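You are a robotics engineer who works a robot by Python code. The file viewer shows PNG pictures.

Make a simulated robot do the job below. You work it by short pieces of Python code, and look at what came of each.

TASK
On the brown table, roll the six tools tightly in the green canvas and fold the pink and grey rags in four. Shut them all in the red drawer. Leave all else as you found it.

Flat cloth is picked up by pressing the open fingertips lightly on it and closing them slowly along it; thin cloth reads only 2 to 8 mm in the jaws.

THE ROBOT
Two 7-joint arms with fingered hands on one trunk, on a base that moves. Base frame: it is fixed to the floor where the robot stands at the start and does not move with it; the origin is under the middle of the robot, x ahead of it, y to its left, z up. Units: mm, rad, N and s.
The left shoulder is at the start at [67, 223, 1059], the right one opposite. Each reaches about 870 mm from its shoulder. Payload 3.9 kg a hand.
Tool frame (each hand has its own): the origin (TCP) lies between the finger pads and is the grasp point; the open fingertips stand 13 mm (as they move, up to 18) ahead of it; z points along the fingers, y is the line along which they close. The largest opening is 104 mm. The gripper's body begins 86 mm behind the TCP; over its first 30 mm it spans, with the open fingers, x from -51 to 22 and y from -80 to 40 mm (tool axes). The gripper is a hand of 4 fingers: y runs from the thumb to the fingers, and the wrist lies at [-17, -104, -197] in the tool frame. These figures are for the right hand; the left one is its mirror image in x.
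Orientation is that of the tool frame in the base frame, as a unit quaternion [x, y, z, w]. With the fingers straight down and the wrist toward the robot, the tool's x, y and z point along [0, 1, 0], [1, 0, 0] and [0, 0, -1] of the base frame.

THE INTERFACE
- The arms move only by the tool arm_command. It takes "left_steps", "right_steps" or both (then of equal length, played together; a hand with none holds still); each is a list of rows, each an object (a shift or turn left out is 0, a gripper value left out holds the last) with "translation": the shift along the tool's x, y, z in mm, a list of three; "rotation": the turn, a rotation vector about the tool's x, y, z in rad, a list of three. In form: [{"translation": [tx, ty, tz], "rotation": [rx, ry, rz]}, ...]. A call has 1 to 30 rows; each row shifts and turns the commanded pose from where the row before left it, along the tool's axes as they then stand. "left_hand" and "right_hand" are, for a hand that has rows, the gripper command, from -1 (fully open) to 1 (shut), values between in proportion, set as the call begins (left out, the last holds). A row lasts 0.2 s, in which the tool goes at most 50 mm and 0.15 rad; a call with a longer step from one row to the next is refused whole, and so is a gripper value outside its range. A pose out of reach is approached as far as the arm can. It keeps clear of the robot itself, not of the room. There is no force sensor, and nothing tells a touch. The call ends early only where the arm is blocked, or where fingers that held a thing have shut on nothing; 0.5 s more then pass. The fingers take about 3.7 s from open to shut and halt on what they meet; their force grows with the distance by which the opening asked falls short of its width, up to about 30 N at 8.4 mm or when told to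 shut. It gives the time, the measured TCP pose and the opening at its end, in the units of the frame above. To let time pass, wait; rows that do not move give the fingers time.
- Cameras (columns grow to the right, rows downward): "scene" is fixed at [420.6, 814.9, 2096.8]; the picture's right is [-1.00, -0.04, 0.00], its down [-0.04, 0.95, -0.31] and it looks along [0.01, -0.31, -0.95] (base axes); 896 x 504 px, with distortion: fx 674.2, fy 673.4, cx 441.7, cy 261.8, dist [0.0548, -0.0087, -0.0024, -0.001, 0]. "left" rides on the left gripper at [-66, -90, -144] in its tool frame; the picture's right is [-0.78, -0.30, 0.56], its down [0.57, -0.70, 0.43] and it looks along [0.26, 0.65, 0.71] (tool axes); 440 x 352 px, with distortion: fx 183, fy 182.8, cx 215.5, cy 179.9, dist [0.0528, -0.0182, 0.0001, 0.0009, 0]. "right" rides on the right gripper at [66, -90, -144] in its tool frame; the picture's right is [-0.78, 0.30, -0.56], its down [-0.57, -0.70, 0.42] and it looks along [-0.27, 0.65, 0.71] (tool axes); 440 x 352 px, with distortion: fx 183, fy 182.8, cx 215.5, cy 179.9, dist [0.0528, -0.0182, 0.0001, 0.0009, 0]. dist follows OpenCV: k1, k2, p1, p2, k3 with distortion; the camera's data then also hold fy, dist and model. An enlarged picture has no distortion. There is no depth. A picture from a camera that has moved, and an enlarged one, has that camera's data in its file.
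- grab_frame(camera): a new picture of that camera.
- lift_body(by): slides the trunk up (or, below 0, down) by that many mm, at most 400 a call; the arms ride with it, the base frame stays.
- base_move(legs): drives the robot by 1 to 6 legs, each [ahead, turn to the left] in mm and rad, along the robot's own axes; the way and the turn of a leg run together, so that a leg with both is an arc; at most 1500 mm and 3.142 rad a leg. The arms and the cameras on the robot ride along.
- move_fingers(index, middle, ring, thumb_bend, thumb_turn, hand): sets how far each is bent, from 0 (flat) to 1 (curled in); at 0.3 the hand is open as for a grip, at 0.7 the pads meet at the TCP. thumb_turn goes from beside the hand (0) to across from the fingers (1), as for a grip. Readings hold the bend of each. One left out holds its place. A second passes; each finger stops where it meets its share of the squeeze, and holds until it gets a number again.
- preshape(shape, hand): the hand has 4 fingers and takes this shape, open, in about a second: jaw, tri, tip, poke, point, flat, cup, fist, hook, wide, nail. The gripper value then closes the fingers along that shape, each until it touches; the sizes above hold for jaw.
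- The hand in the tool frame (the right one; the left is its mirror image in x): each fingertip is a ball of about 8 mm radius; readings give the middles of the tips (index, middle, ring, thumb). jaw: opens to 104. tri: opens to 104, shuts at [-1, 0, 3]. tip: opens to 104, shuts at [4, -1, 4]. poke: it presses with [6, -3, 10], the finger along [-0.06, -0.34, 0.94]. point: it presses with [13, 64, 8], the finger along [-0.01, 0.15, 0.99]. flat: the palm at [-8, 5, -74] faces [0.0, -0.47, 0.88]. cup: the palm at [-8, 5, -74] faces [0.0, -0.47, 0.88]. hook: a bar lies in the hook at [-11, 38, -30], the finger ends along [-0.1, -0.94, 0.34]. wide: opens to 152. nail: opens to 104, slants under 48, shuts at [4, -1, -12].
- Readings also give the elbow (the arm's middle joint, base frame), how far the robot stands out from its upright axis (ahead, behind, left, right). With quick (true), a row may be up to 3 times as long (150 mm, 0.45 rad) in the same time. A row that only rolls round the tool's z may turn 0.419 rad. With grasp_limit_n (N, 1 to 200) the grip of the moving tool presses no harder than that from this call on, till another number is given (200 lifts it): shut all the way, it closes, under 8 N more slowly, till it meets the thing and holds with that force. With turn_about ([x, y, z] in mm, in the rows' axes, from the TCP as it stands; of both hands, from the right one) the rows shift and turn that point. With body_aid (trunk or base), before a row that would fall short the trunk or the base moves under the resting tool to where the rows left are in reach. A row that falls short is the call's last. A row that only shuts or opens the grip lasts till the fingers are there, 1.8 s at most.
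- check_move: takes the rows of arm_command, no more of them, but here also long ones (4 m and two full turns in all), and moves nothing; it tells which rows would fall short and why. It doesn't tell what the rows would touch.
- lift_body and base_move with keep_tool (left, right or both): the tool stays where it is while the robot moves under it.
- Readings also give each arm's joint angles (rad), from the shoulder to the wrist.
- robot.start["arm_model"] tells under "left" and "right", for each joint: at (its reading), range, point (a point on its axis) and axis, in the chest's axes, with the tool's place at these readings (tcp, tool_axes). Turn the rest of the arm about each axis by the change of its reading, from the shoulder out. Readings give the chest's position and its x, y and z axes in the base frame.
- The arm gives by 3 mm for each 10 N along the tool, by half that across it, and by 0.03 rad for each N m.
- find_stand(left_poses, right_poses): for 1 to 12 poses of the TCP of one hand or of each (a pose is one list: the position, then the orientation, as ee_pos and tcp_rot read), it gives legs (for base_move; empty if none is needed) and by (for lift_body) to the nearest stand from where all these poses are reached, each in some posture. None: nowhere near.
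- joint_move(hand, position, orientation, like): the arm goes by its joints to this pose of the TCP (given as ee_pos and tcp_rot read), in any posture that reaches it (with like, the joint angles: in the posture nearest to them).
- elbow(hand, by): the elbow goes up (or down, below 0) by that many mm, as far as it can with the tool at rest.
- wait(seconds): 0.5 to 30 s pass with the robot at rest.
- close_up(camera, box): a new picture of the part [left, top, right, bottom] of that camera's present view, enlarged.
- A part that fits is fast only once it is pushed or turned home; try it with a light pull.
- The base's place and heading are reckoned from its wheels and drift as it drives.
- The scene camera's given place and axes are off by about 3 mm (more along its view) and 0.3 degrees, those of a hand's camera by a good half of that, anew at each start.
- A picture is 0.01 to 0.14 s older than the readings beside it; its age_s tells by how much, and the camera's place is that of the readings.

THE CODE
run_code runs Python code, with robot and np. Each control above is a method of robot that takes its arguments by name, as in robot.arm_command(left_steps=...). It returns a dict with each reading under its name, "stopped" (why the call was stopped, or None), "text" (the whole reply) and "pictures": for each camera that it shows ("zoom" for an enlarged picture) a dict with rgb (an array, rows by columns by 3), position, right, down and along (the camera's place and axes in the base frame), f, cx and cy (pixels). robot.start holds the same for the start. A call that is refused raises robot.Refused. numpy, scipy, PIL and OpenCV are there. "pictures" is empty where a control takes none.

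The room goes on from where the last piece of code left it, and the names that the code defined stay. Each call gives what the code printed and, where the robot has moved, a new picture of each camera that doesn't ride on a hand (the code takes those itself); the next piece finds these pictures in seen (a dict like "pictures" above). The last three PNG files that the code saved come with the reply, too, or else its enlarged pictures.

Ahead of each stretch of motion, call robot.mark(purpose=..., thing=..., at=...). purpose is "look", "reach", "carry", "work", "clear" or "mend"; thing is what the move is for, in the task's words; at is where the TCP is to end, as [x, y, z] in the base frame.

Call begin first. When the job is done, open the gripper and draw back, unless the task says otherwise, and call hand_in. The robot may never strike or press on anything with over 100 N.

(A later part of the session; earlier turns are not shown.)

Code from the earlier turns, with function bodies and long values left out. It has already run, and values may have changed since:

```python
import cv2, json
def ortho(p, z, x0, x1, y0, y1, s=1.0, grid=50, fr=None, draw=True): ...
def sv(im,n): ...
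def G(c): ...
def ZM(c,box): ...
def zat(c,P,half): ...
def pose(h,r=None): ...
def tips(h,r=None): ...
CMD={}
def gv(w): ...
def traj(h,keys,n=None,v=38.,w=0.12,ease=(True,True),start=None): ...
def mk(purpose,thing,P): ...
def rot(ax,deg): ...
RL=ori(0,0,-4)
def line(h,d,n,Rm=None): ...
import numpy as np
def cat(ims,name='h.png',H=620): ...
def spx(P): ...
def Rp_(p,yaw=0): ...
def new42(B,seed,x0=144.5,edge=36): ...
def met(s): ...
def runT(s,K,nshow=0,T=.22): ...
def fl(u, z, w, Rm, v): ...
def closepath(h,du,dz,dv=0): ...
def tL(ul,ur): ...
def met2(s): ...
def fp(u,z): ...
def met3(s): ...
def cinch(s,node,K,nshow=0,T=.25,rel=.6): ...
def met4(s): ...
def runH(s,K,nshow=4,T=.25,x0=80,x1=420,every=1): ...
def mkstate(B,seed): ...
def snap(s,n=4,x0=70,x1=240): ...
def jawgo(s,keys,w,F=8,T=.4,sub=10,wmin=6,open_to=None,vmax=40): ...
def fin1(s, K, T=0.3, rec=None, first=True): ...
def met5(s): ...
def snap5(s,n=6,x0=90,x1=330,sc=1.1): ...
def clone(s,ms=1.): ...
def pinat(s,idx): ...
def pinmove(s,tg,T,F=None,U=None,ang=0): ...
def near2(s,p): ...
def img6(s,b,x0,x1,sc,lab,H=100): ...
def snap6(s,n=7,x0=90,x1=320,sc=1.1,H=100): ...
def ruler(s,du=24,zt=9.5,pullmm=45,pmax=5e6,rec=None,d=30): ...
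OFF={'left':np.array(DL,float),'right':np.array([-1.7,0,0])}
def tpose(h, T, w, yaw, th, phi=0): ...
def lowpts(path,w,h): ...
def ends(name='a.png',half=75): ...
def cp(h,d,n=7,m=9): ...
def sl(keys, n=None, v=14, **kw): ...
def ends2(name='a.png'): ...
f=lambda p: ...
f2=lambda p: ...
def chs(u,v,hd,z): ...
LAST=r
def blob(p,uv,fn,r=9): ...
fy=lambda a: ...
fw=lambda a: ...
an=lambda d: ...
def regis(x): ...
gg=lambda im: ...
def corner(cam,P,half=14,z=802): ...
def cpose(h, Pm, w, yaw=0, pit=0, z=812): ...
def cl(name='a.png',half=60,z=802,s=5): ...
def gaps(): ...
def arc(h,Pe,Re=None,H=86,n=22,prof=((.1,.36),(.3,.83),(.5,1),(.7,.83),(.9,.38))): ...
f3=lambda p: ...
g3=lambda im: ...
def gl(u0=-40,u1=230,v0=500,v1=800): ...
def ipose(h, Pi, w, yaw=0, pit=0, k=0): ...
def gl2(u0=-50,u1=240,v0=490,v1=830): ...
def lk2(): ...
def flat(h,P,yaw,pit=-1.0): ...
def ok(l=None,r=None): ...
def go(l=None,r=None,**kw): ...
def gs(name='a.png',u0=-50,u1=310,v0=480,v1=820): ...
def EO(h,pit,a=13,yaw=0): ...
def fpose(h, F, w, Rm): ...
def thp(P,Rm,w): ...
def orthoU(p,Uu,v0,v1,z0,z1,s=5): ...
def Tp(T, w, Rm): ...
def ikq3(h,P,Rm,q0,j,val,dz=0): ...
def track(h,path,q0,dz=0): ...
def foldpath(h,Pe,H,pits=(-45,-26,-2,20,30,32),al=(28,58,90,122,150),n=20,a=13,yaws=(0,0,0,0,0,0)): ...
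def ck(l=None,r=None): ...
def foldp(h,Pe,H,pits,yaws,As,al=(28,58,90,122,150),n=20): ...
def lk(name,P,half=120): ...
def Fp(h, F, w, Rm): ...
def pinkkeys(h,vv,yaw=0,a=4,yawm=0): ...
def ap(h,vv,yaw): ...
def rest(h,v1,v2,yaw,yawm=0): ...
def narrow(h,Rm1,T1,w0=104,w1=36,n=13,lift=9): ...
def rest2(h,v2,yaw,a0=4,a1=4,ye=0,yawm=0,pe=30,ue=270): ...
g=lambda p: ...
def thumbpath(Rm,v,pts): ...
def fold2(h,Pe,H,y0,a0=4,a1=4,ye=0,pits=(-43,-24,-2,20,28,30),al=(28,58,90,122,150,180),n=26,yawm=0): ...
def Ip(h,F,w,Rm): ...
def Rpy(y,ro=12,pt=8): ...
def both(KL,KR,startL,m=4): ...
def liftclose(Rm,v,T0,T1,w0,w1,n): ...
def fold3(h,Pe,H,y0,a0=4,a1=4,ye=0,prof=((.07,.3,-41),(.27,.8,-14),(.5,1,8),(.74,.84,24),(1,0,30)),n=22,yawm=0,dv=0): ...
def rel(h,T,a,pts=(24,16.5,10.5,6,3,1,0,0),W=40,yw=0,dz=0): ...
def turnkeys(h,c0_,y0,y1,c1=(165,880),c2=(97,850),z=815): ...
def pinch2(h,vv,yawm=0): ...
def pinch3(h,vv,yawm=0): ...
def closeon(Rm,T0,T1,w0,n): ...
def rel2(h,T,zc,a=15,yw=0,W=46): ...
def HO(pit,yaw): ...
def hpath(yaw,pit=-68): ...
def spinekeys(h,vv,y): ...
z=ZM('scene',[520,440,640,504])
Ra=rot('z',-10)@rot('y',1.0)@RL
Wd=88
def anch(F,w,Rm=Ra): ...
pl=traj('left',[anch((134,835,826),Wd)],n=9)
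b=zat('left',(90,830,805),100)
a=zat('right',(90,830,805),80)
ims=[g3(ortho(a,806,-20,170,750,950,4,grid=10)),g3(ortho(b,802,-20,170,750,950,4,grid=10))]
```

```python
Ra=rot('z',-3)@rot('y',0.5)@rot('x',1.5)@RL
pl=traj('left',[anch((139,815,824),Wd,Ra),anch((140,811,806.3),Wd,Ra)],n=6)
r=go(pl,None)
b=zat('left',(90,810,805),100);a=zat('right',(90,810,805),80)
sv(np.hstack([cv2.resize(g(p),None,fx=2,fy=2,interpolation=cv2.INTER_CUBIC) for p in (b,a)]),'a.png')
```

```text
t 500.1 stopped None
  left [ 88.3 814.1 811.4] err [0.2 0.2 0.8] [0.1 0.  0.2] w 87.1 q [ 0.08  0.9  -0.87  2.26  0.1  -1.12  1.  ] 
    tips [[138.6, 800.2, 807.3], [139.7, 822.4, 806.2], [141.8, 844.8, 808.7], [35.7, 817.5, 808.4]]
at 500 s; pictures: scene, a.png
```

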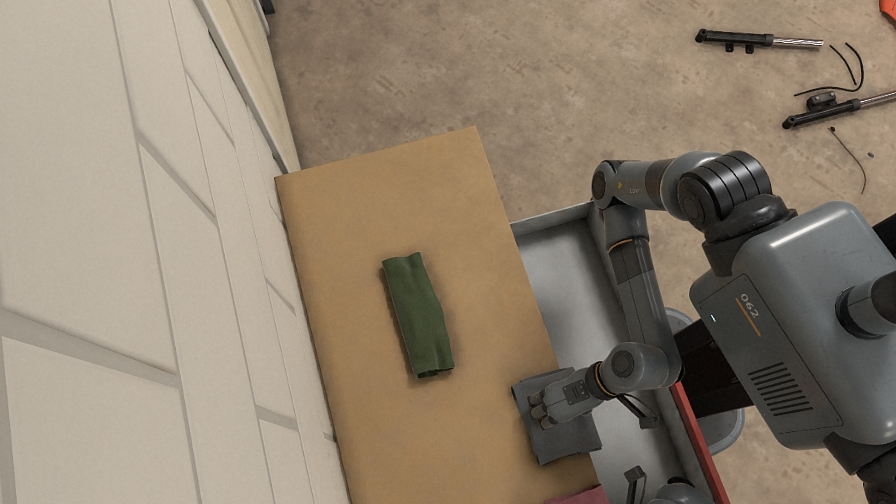

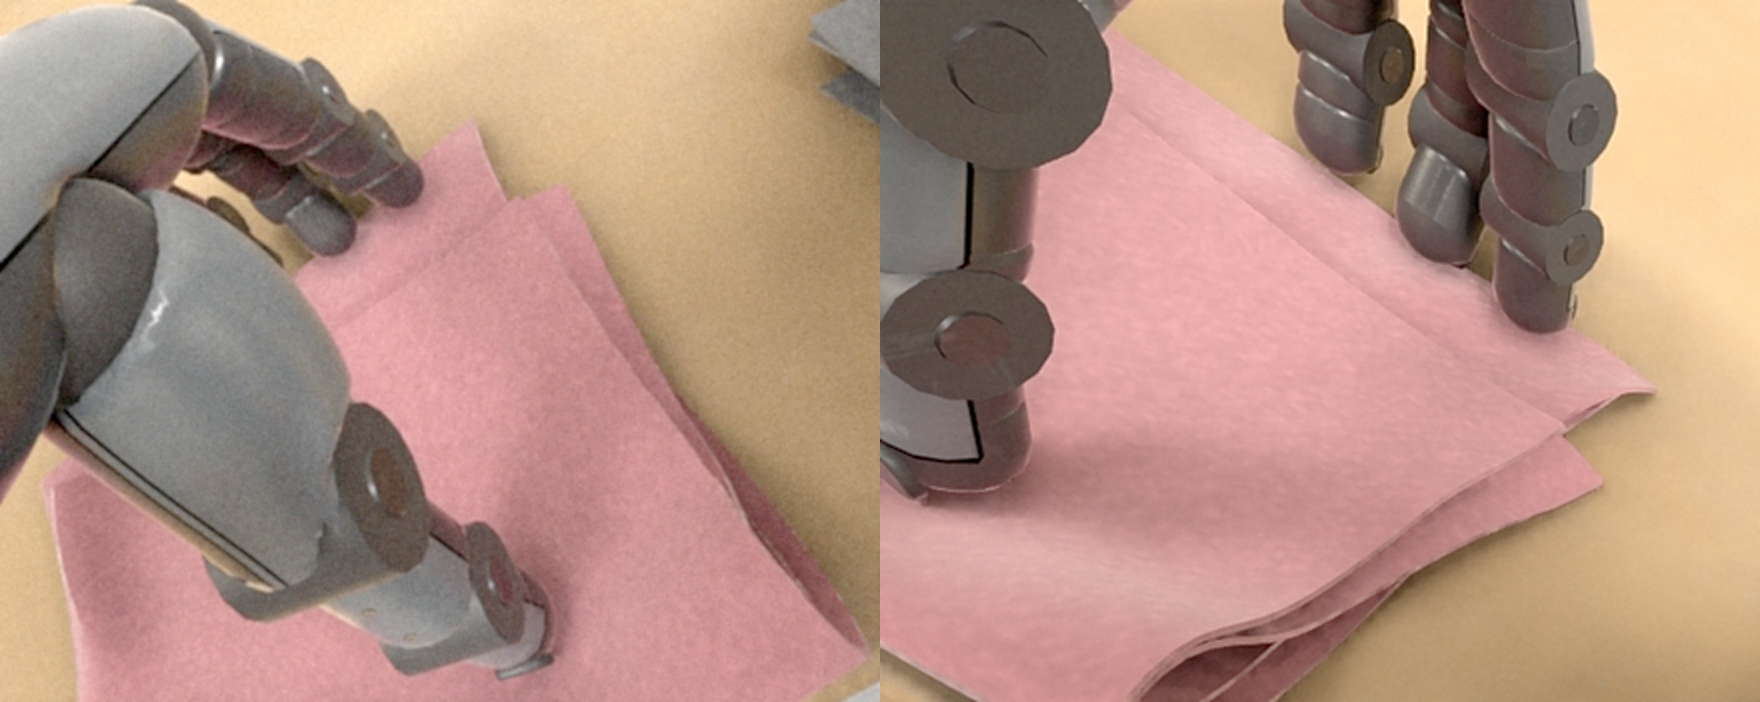

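```python
import inspect,time
print(Ra, OFF)
print(pose('left'),tips('left'),pose('right'),tips('right'))
gs('a.png',-60,200,500,980)
```

```text
[[ 0.05  1.   -0.01]
 [ 1.   -0.05 -0.04]
 [-0.04 -0.01 -1.  ]] {'left': array([ 3.5,  0. , -4. ]), 'right': array([-1.7,  0. ,  0. ])}
(array([ 88.33, 814.12, 811.4 ]), array([[ 0.05,  1.  , -0.01],
       [ 1.  , -0.05, -0.04],
       [-0.04, -0.01, -1.  ]])) [[138.57 800.18 807.3 ]
 [139.75 822.42 806.18]
 [141.77 844.78 808.74]
 [ 35.7  817.46 808.35]] (array([ 32.84, 629.82, 817.2 ]), array([[-0.01,  1.  ,  0.02],
       [ 1.  ,  0.01,  0.07],
       [ 0.07,  0.02, -1.  ]])) [[ 58.25 639.91 814.72]
 [ 59.78 619.85 812.23]
 [ 59.12 599.1  814.86]
 [  5.89 630.04 814.07]]
at 500 s; pictures: none, as the robot has not moved
```

View a.png

```text
The path a.png is not an absolute path, it should start with `/`. Maybe you meant /a.png?
```

```python
import os;print(os.getcwd())
b=G('left');a=G('right');z3=ZM('scene',[300,300,660,504])
sv(np.hstack([g3(ortho(p,803,-60,200,700,980,2.2,grid=20)) for p in (z3,b)]),'a.png')
cat([f(b),f(a)],'b.png')
cat([f(z3)],'c.png')
```

```text
/workdir/runs/start0
at 500 s; pictures: a.png, b.png, c.png
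```

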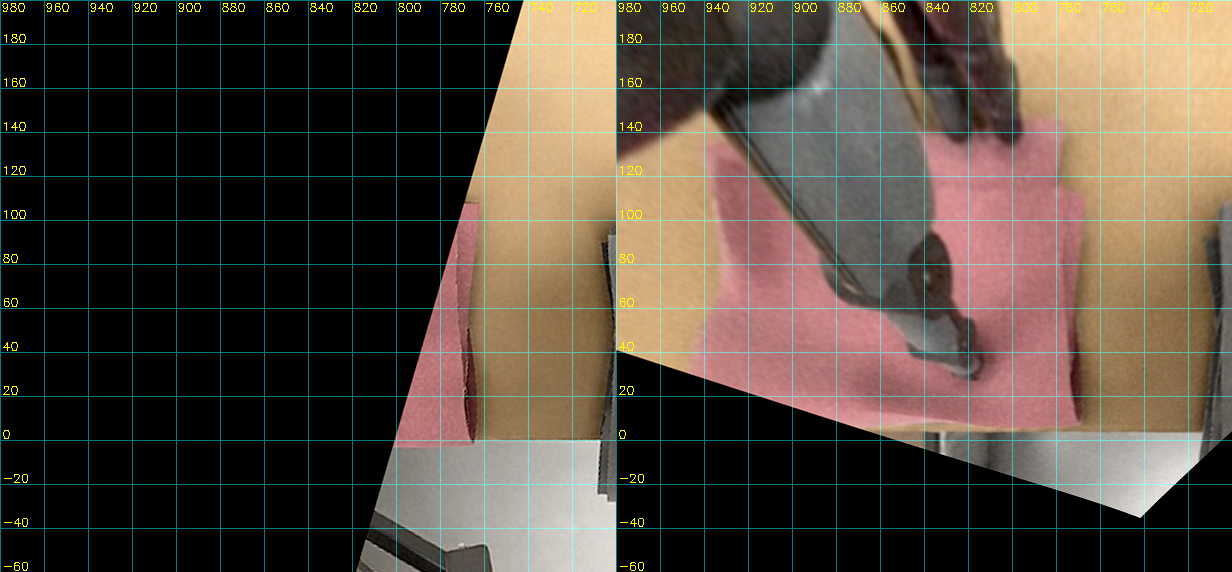

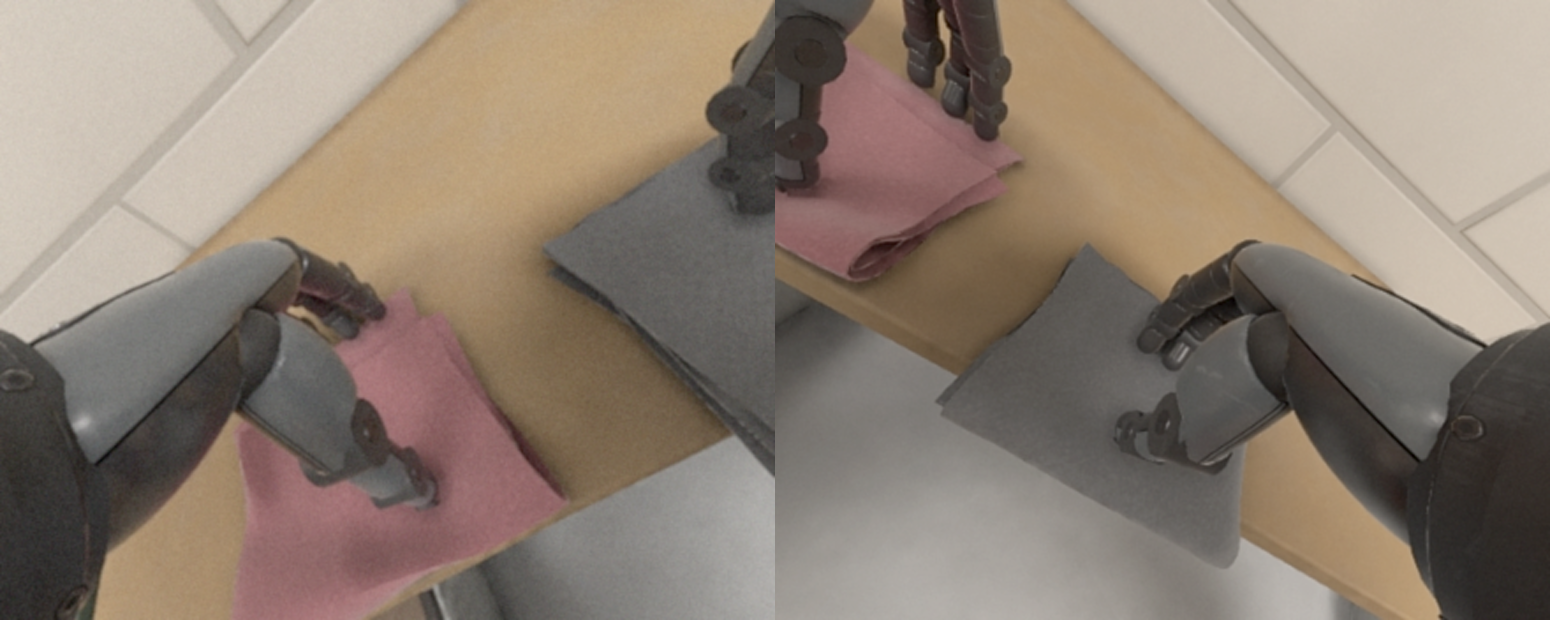

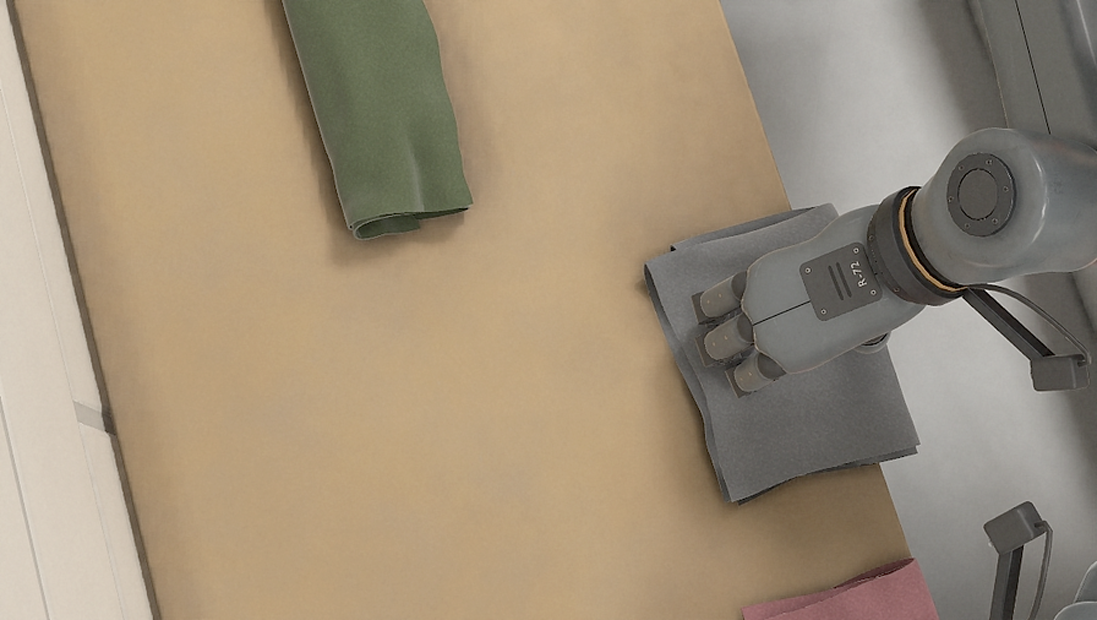

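```python
print(CMD['left'][0], LAST['left_gripper_width'])
ks=[anch((140,811,806.3),w,Ra) for w in (83,78,73,68.5,67,67)]
print([k[0].round(1) for k in ks])
mk('work','pink rag',ks[-1][0])
go(l=ks,lw=67)
b=G('left');a=G('right')
sv(np.hstack([g3(ortho(p,803,-60,200,700,980,2.2,grid=20)) for p in (b,a)]),'a.png')
cat([f(b),f(a)],'b.png')
```

```text
[ 88.12 813.89 810.55] 87.1
[array([ 90.6, 813.8, 810.5]), array([ 93.1, 813.6, 810.5]), array([ 95.6, 813.5, 810.5]), array([ 97.9, 813.4, 810.5]), array([ 98.6, 813.3, 810.5]), array([ 98.6, 813.3, 810.5])]
t 501.9 stopped None
  left [ 98.7 814.2 811.5] err [0.1 0.9 1. ] [0.2 0.2 0.2] w 44.9 q [ 0.11  0.88 -0.87  2.23  0.12 -1.13  0.99] 
    tips [[128.3, 802.0, 807.2], [130.6, 824.1, 806.8], [127.6, 844.5, 809.0], [69.4, 815.4, 808.7]]
at 502 s; pictures: scene, a.png, b.png
```

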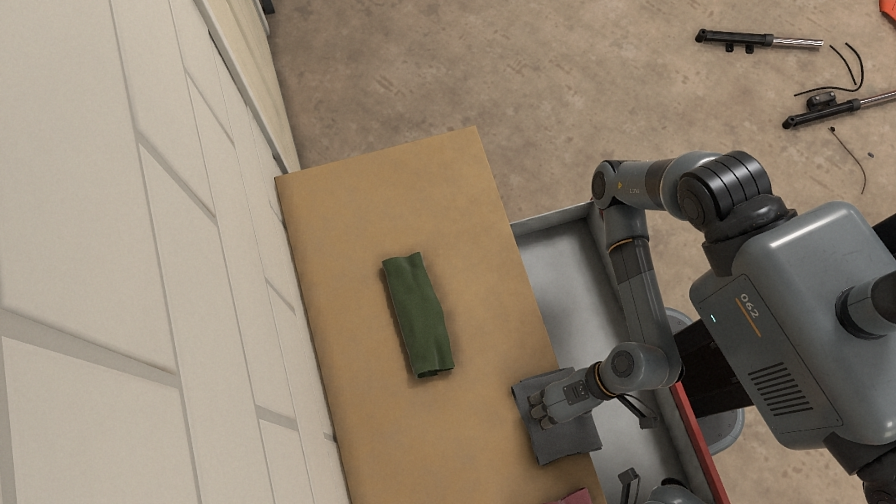

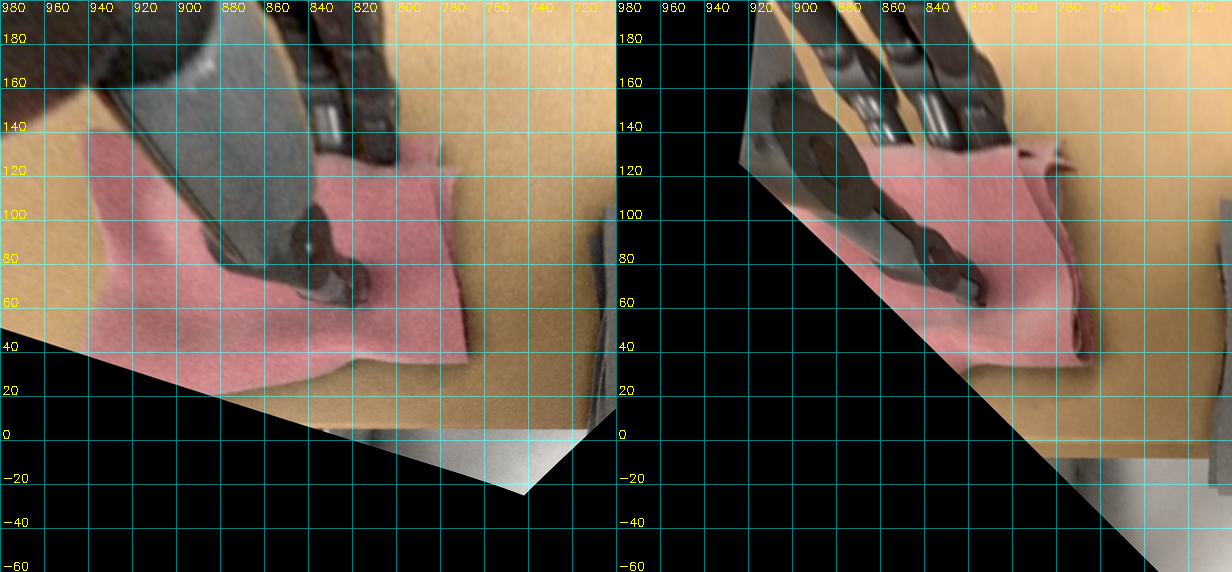

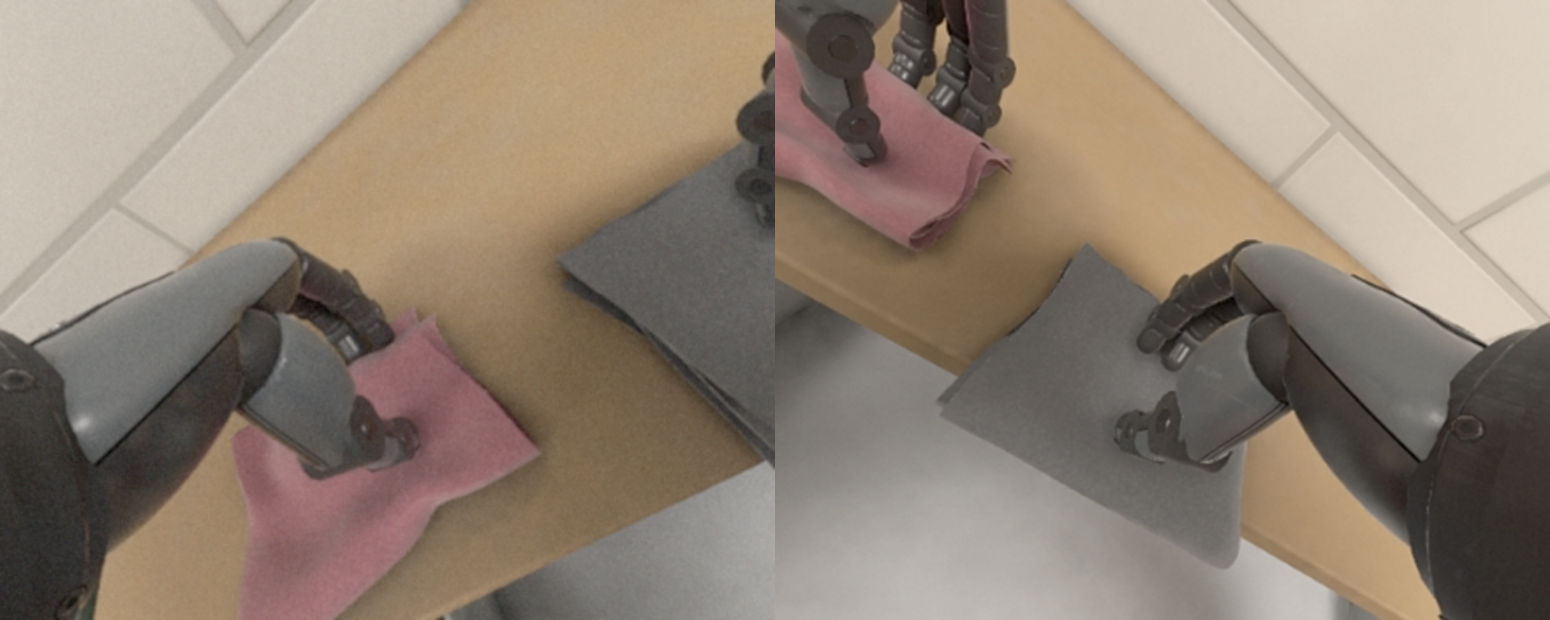

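```python
print(gv(67)); print(LAST['text'][:1500])
pR=zat('right',(100,790,810),60);pL=zat('left',(110,790,810),60)
cat([f(pL),f(pR)],'a.png')
```

```text
-0.28846153846153855
clock: 501.9
left_ee_pos: [164.5, 895.5, 811.5]
left_tcp_rot: [0.591, 0.806, -0.017, 0.013]
left_gripper_width: 44.9
left_shape: jaw
left_bend: [0.53, 0.52, 0.55, 0.54, 1.0]
left_fingertips: [[-10.6, 30.2, 4.4], [11.6, 31.4, 3.8], [31.7, 27.4, 0.9], [-0.1, -29.3, 3.2]]
left_joint angles: [0.108, 0.88, -0.866, 2.232, 0.124, -1.129, 0.99]
left_elbow: [-267.9, 1007.0, 1009.9]
right_ee_pos: [166.8, 699.9, 817.2]
right_tcp_rot: [0.565, 0.824, 0.027, -0.024]
right_gripper_width: 35.0
right_shape: jaw
right_bend: [0.56, 0.56, 0.56, 0.57, 1.0]
right_fingertips: [[9.5, 25.5, 3.6], [-10.7, 26.7, 4.7], [-31.2, 25.8, 0.6], [0.4, -27.0, 2.7]]
right_joint angles: [-0.017, 0.604, -1.145, 2.281, -0.412, -1.51, 1.377]
right_elbow: [81.0, 291.9, 954.9]
left joints allow a turn about the tool's z of: [4.363, -1.396]
trunk travel left (down, up): [-662.0, 278.0]
robot x, y, heading: [-166.9, 572.5, 0.503]
stands out: [510.0, 240.0, 510.0, 440.0]
chest position: [-163.0, 572.9, 1208.5]
chest axes: [[0.8743, 0.4854, 0.0003], [-0.4854, 0.8743, 0.0001], [-0.0002, -0.0002, 1.0]]
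at 502 s; pictures: a.png
```

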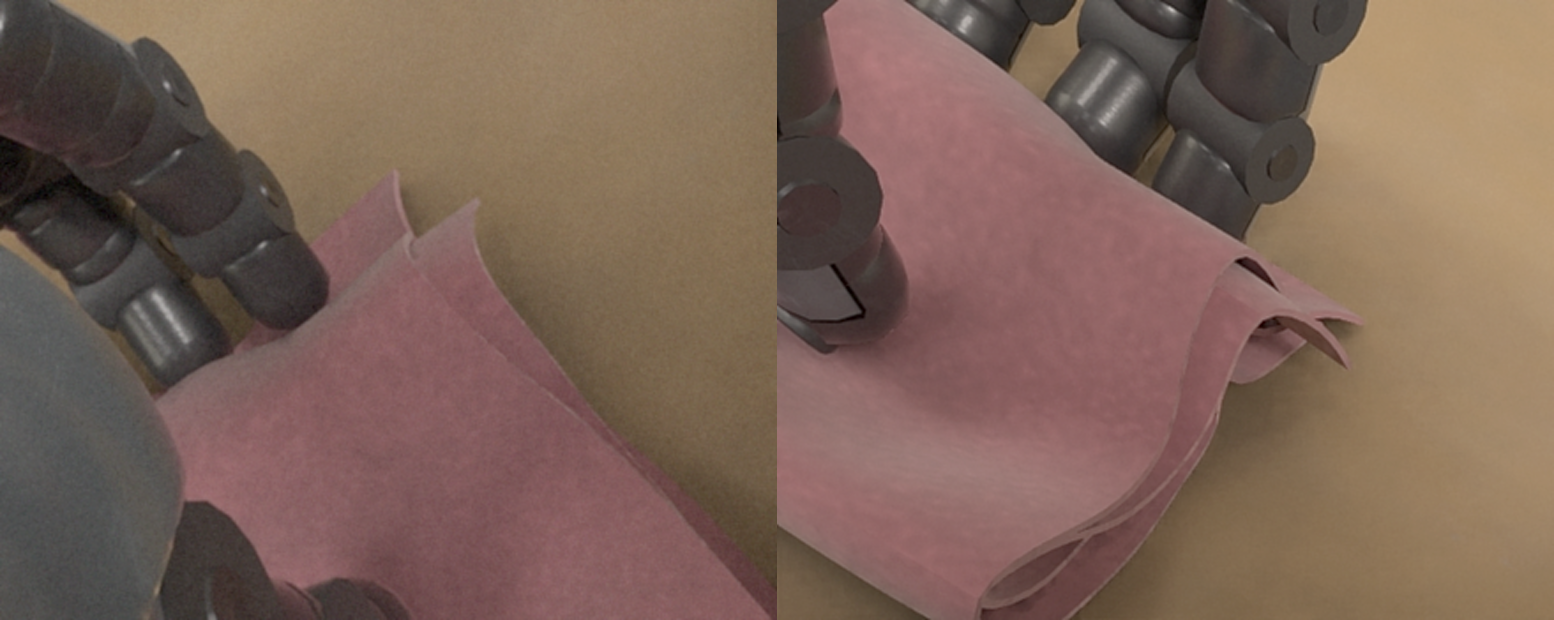

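```python
ks=[anch((130,811.5,806.3),w,Ra) for w in (47,52,57.5,63,68.5,74,79.5,84,86)]
mk('mend','pink rag',ks[-1][0])
go(l=ks,lw=86)
b=G('left');a=G('right')
sv(np.hstack([g3(ortho(p,803,-60,200,700,980,2.2,grid=20)) for p in (b,a)]),'a.png')
cat([f(b),f(a)],'b.png')
```

```text
t 504.8 stopped None
  left [ 79.6 815.1 811.5] err [0.5 0.8 1. ] [ 0.1 -0.1  0.2] w 85.1 q [ 0.05  0.91 -0.86  2.28  0.08 -1.12  1.  ] 
    tips [[129.1, 801.3, 807.6], [130.7, 823.0, 805.9], [131.9, 846.8, 808.4], [27.9, 817.5, 807.8]]
at 505 s; pictures: scene, a.png, b.png
```

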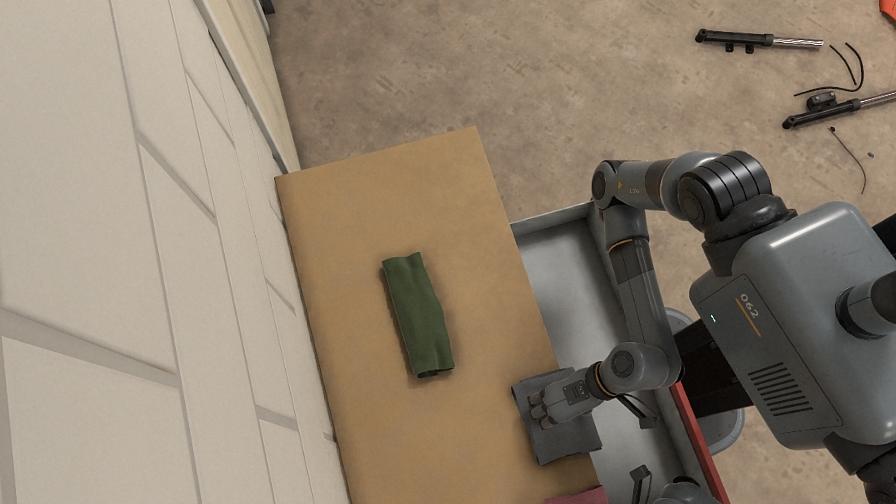

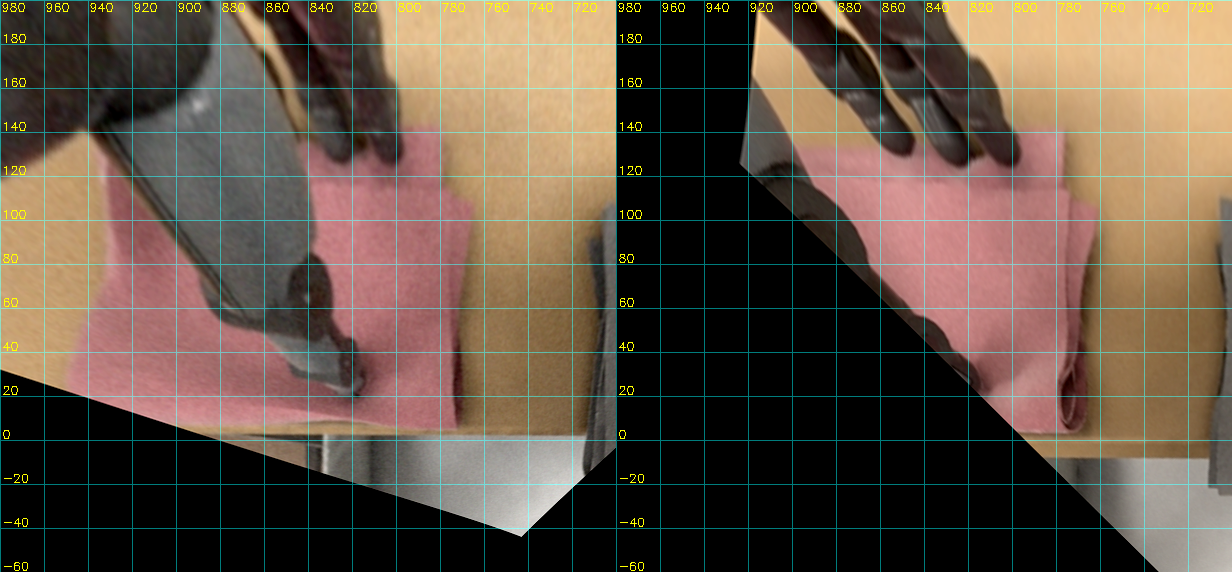

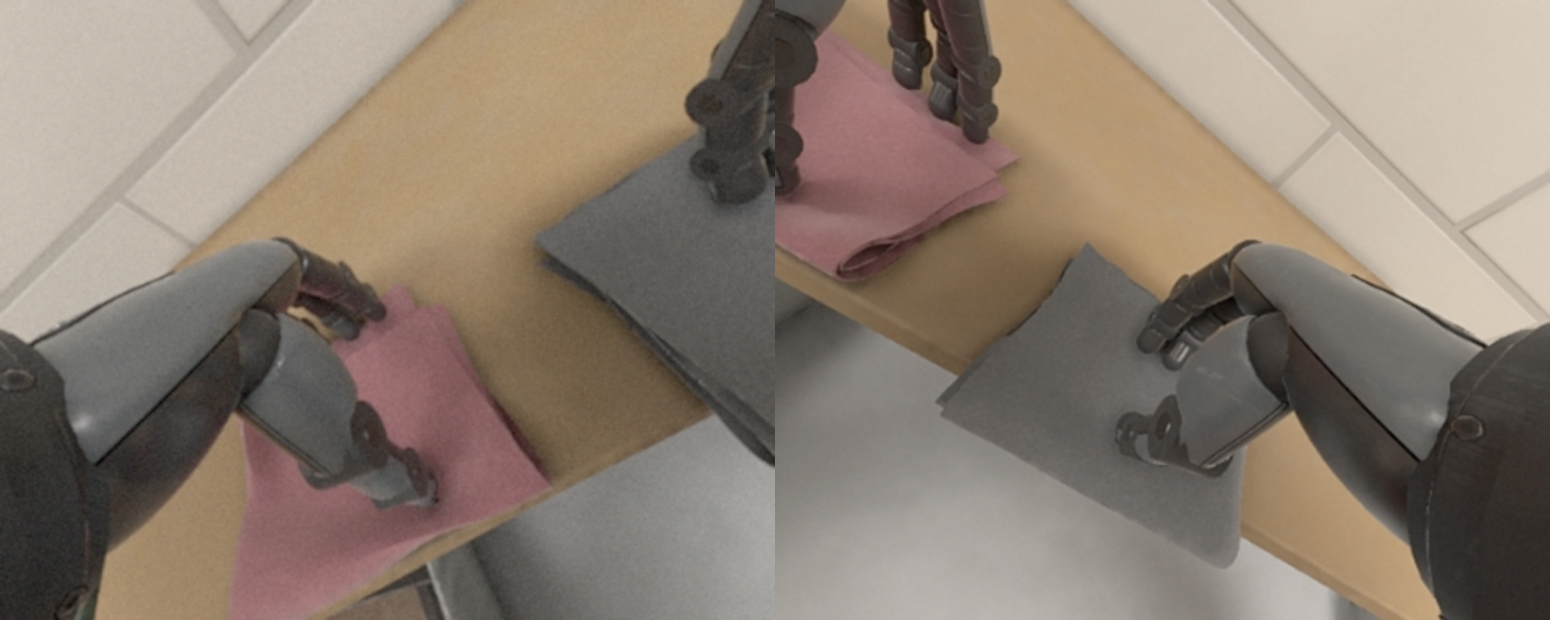

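```python
mk('mend','pink rag',(72,808,815))
go(l=line('left',(-1,0,9),1),quiet=True)
P1=Fp('left',(103,816,816),46,Ra)[0];P2=Fp('left',(103,816,809.8),46,Ra)[0]
print(P1,P2)
ks=traj('left',[(P1+[0,0,1],Ra)],n=5,ease=(False,False))+[(P1,Ra),(P1*.6+P2*.4,Ra),(P1*.2+P2*.8,Ra),(P2,Ra)]
go(l=ks,lw=46)
b=G('left');a=G('right')
sv(np.hstack([g3(ortho(p,803,-60,200,700,980,2.2,grid=20)) for p in (b,a)]),'a.png')
pR=zat('right',(100,800,810),50);pL=zat('left',(110,800,810),50)
cat([f(pL),f(pR)],'b.png')
```

```text
[ 71.52 806.82 820.75] [ 71.52 806.82 814.55]
t 507.7 stopped None
  left [ 71.4 807.2 815. ] err [-0.2  0.4  0.5] [0.2 0.2 0.1] w 45.5 q [ 0.04  0.9  -0.88  2.31  0.06 -1.15  1.01] 
    tips [[101.2, 795.4, 811.0], [102.6, 816.0, 810.7], [104.4, 837.1, 812.4], [38.9, 809.1, 811.6]]
at 508 s; pictures: scene, a.png, b.png
```

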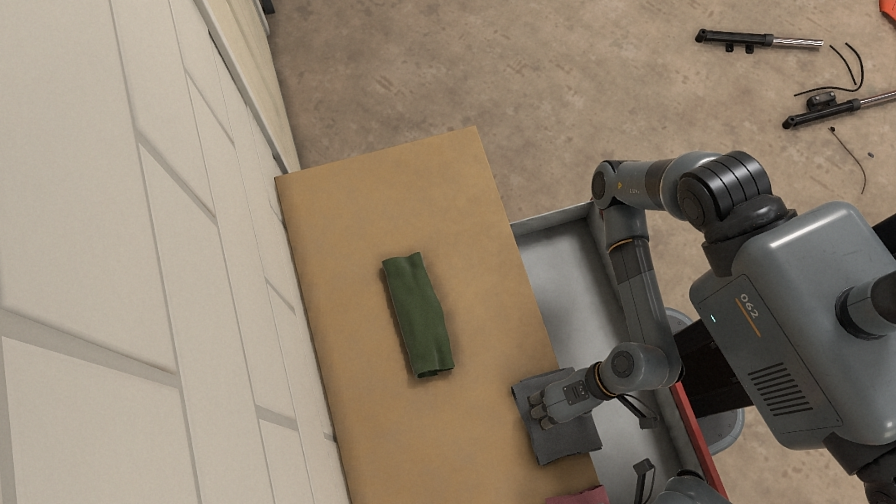

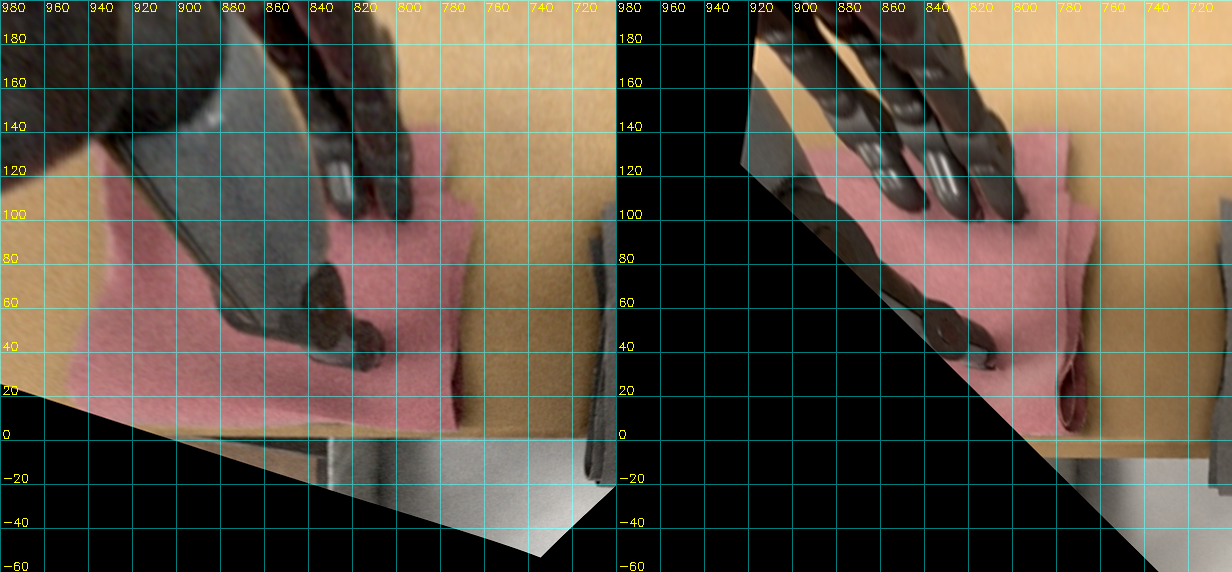

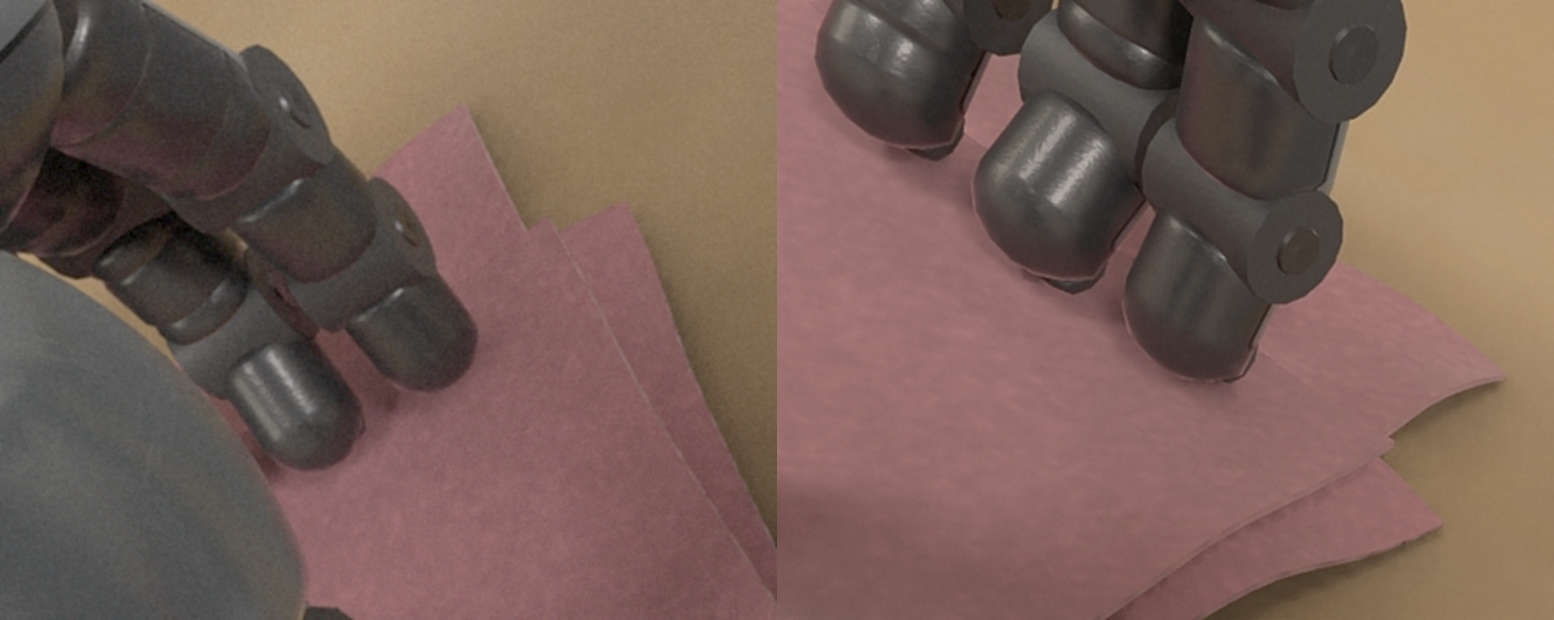

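```python
P=CMD['left'][0].copy()
ks=[(P+[3,0,-.8],Ra),(P+[7.5,0,-.9],Ra),(P+[12,0,-.9],Ra)]
mk('mend','pink rag',ks[-1][0])
go(l=ks)
b=G('left');a=G('right')
sv(np.hstack([g3(ortho(p,803,-60,200,700,980,2.2,grid=20)) for p in (b,a)]),'a.png')
pR=zat('right',(100,800,810),50);pL=zat('left',(120,800,810),50)
cat([f(pL),f(pR)],'b.png')
```

```text
t 508.6 stopped None
  left [ 83.7 807.9 814.3] err [0.1 1.  0.7] [0.1 0.1 0.2] w 45.5 q [ 0.08  0.89 -0.88  2.27  0.08 -1.14  1.01] 
    tips [[113.5, 796.1, 810.3], [113.8, 816.9, 809.6], [116.6, 837.8, 811.7], [51.2, 809.7, 810.8]]
at 509 s; pictures: scene, a.png, b.png
```

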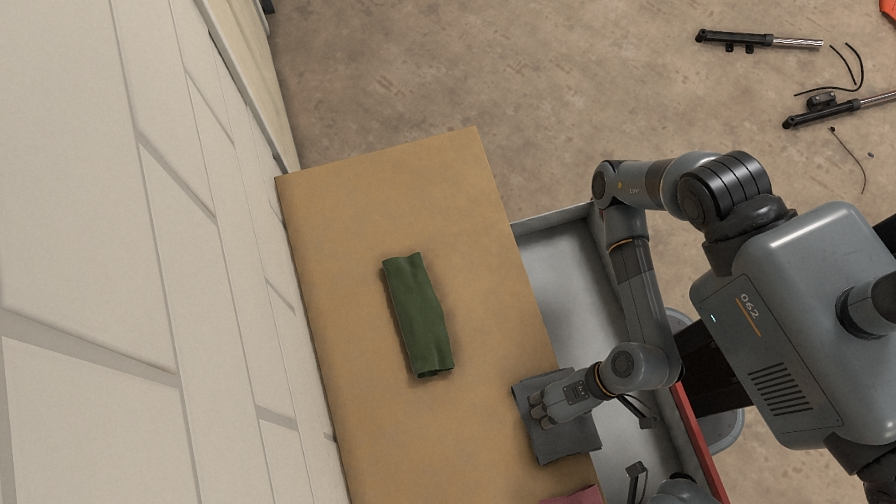

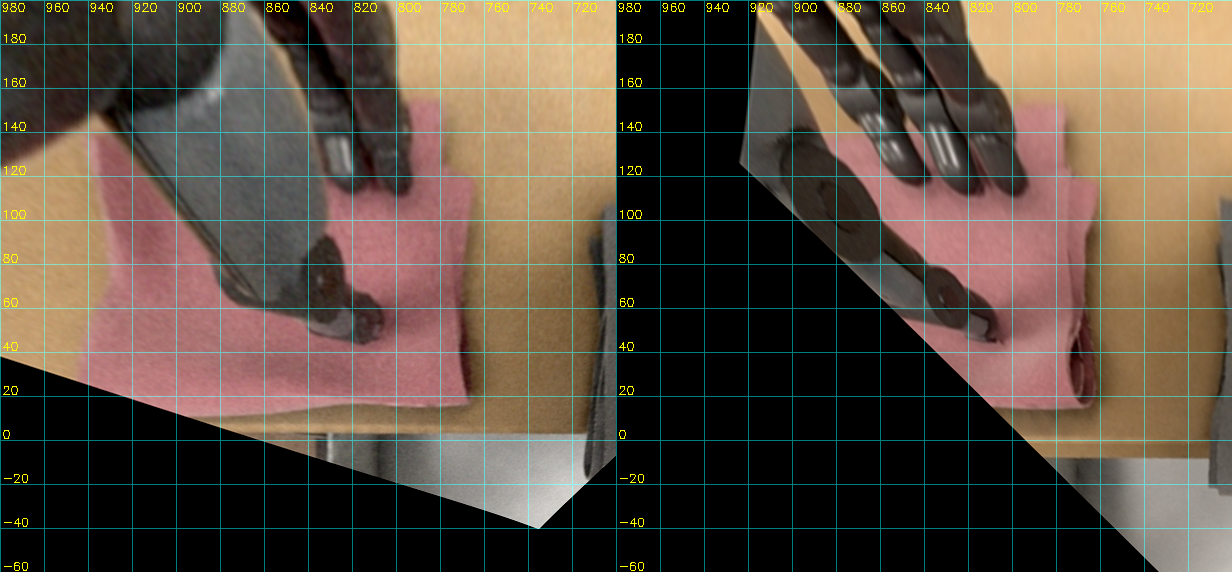

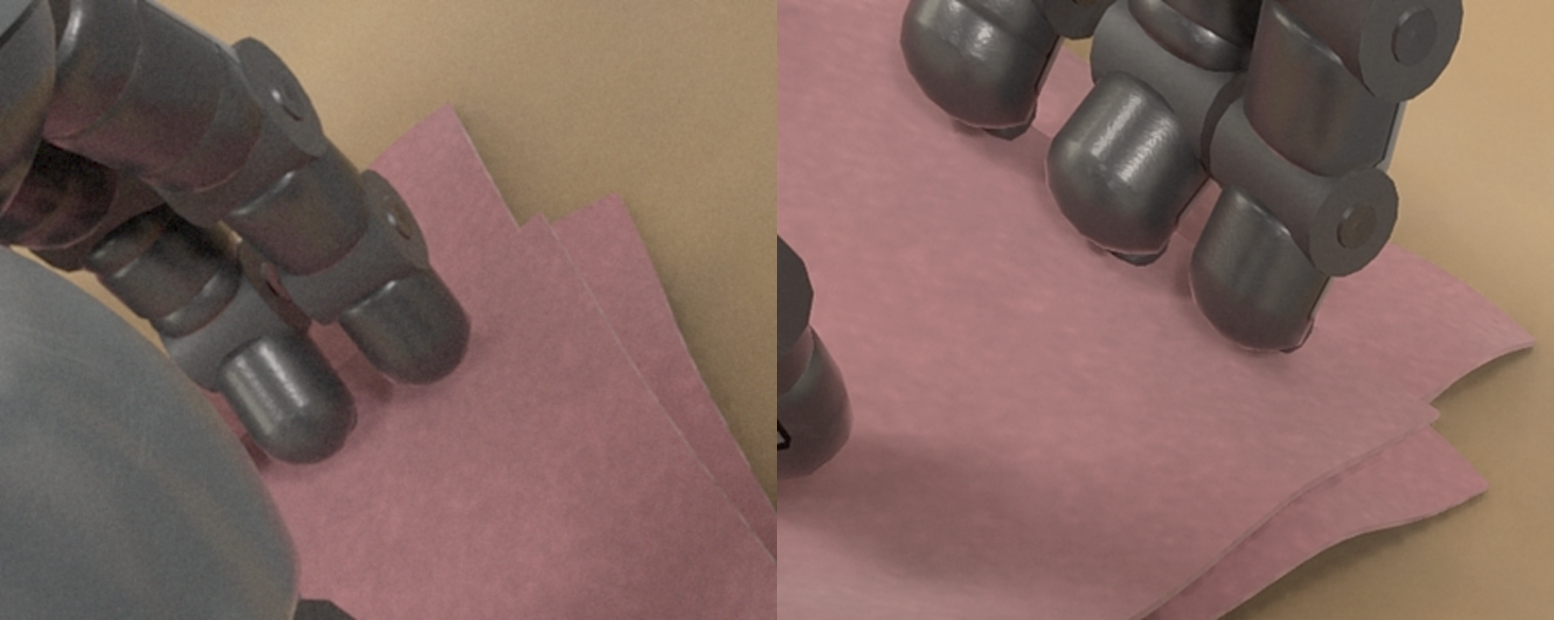

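```python
P=CMD['left'][0].copy()
Rb=rot('y',-1.6)@Ra
ks=[(P+[0,0,-1.6],Rb)]+traj('left',[(P+[-40,0,-1.8],Rb)],n=5,start=(P+[0,0,-1.6],Rb))
print([thp(k[0],k[1],45.5).round(1) for k in ks[::5]])
mk('work','pink rag',ks[-1][0])
go(l=ks)
b=G('left');a=G('right')
sv(np.hstack([g3(ortho(p,803,-60,200,700,980,2.2,grid=20)) for p in (b,a)]),'a.png')
cat([f(b),f(a)],'b.png')
print(b['position'],a['position'])
```

```text
[array([ 51.9, 808.4, 808.9]), array([ 11.9, 808.4, 808.7])]
t 510.1 stopped None
  left [ 43.2 807.2 812.7] err [-0.3  0.4  0.9] [0.2 0.  0.1] w 45.9 q [-0.06  0.94 -0.89  2.36 -0.06 -1.1   1.05] 
    tips [[73.6, 795.2, 810.0], [75.1, 817.2, 808.5], [76.3, 837.2, 811.2], [10.9, 809.1, 808.3]]
[-51.63 751.38 957.  ] [-60.41 683.83 963.8 ]
at 510 s; pictures: scene, a.png, b.png
```

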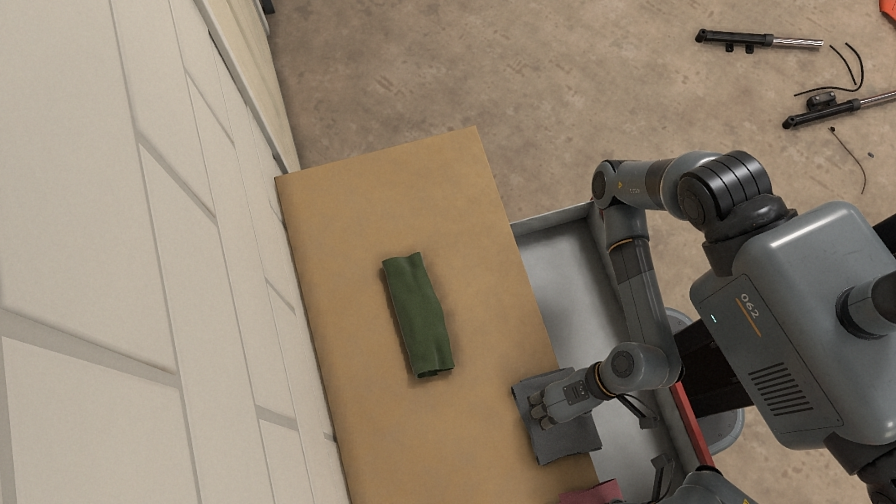

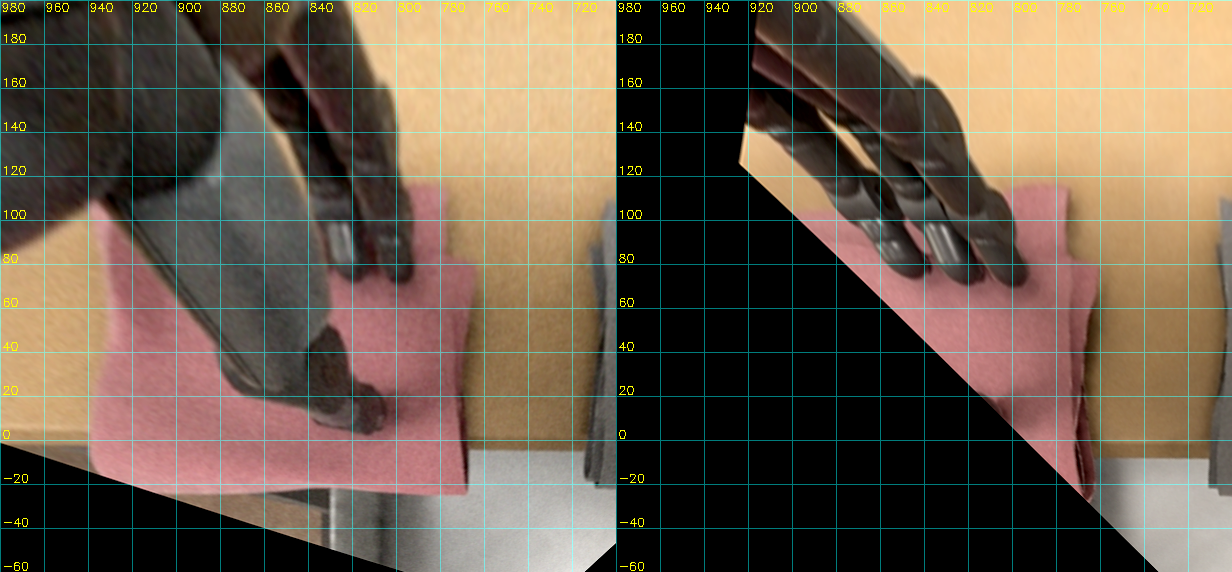

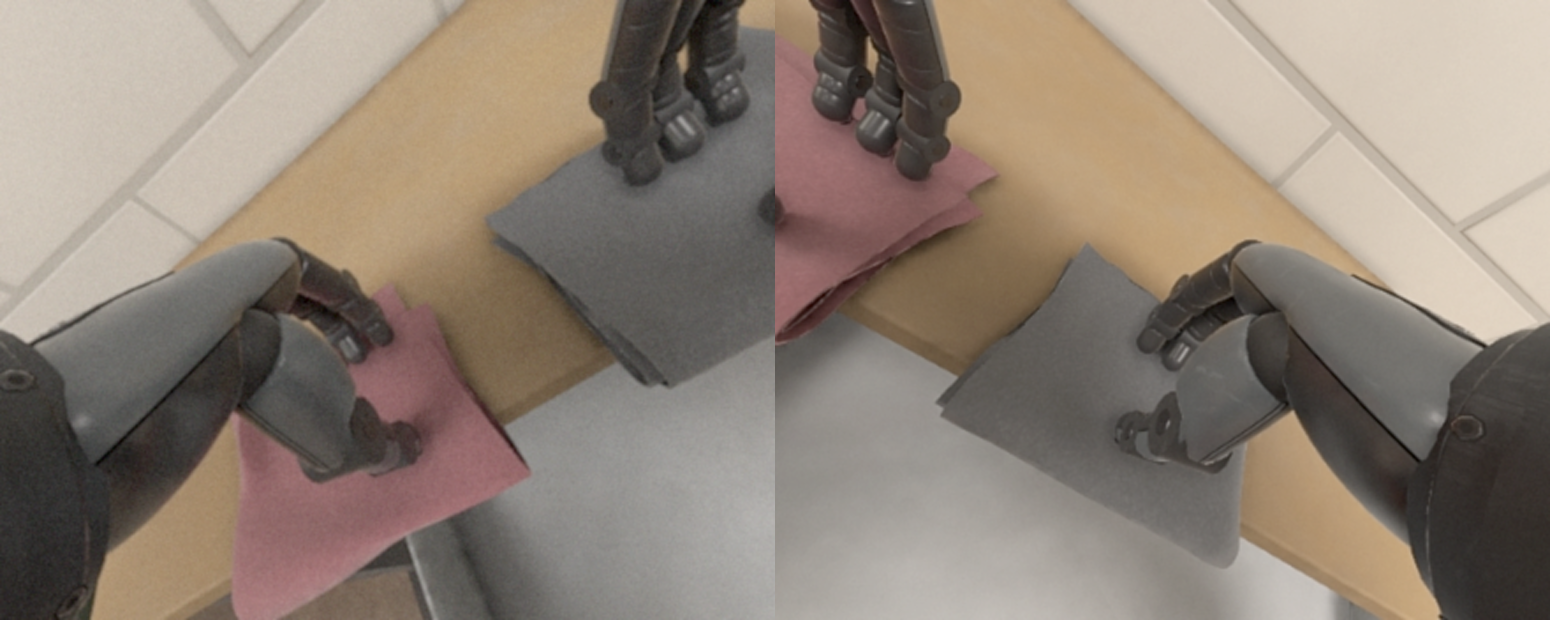

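```python
pL=ZM('left',[205,272,305,352]);pR=ZM('right',[280,280,370,352]);pS=ZM('scene',[490,190,630,270])
for p in (pL,pR,pS): print(p['rgb'].shape)
sv(f(pL).astype(np.uint8),'a.png');sv(f(pR).astype(np.uint8),'b.png');sv(f(pS).astype(np.uint8),'c.png')
print(pS['position'])
```

```text
(351, 440, 3)
(351, 440, 3)
(506, 896, 3)
[ 276.28  673.65 2096.72]
at 510 s; pictures: a.png, b.png, c.png
```

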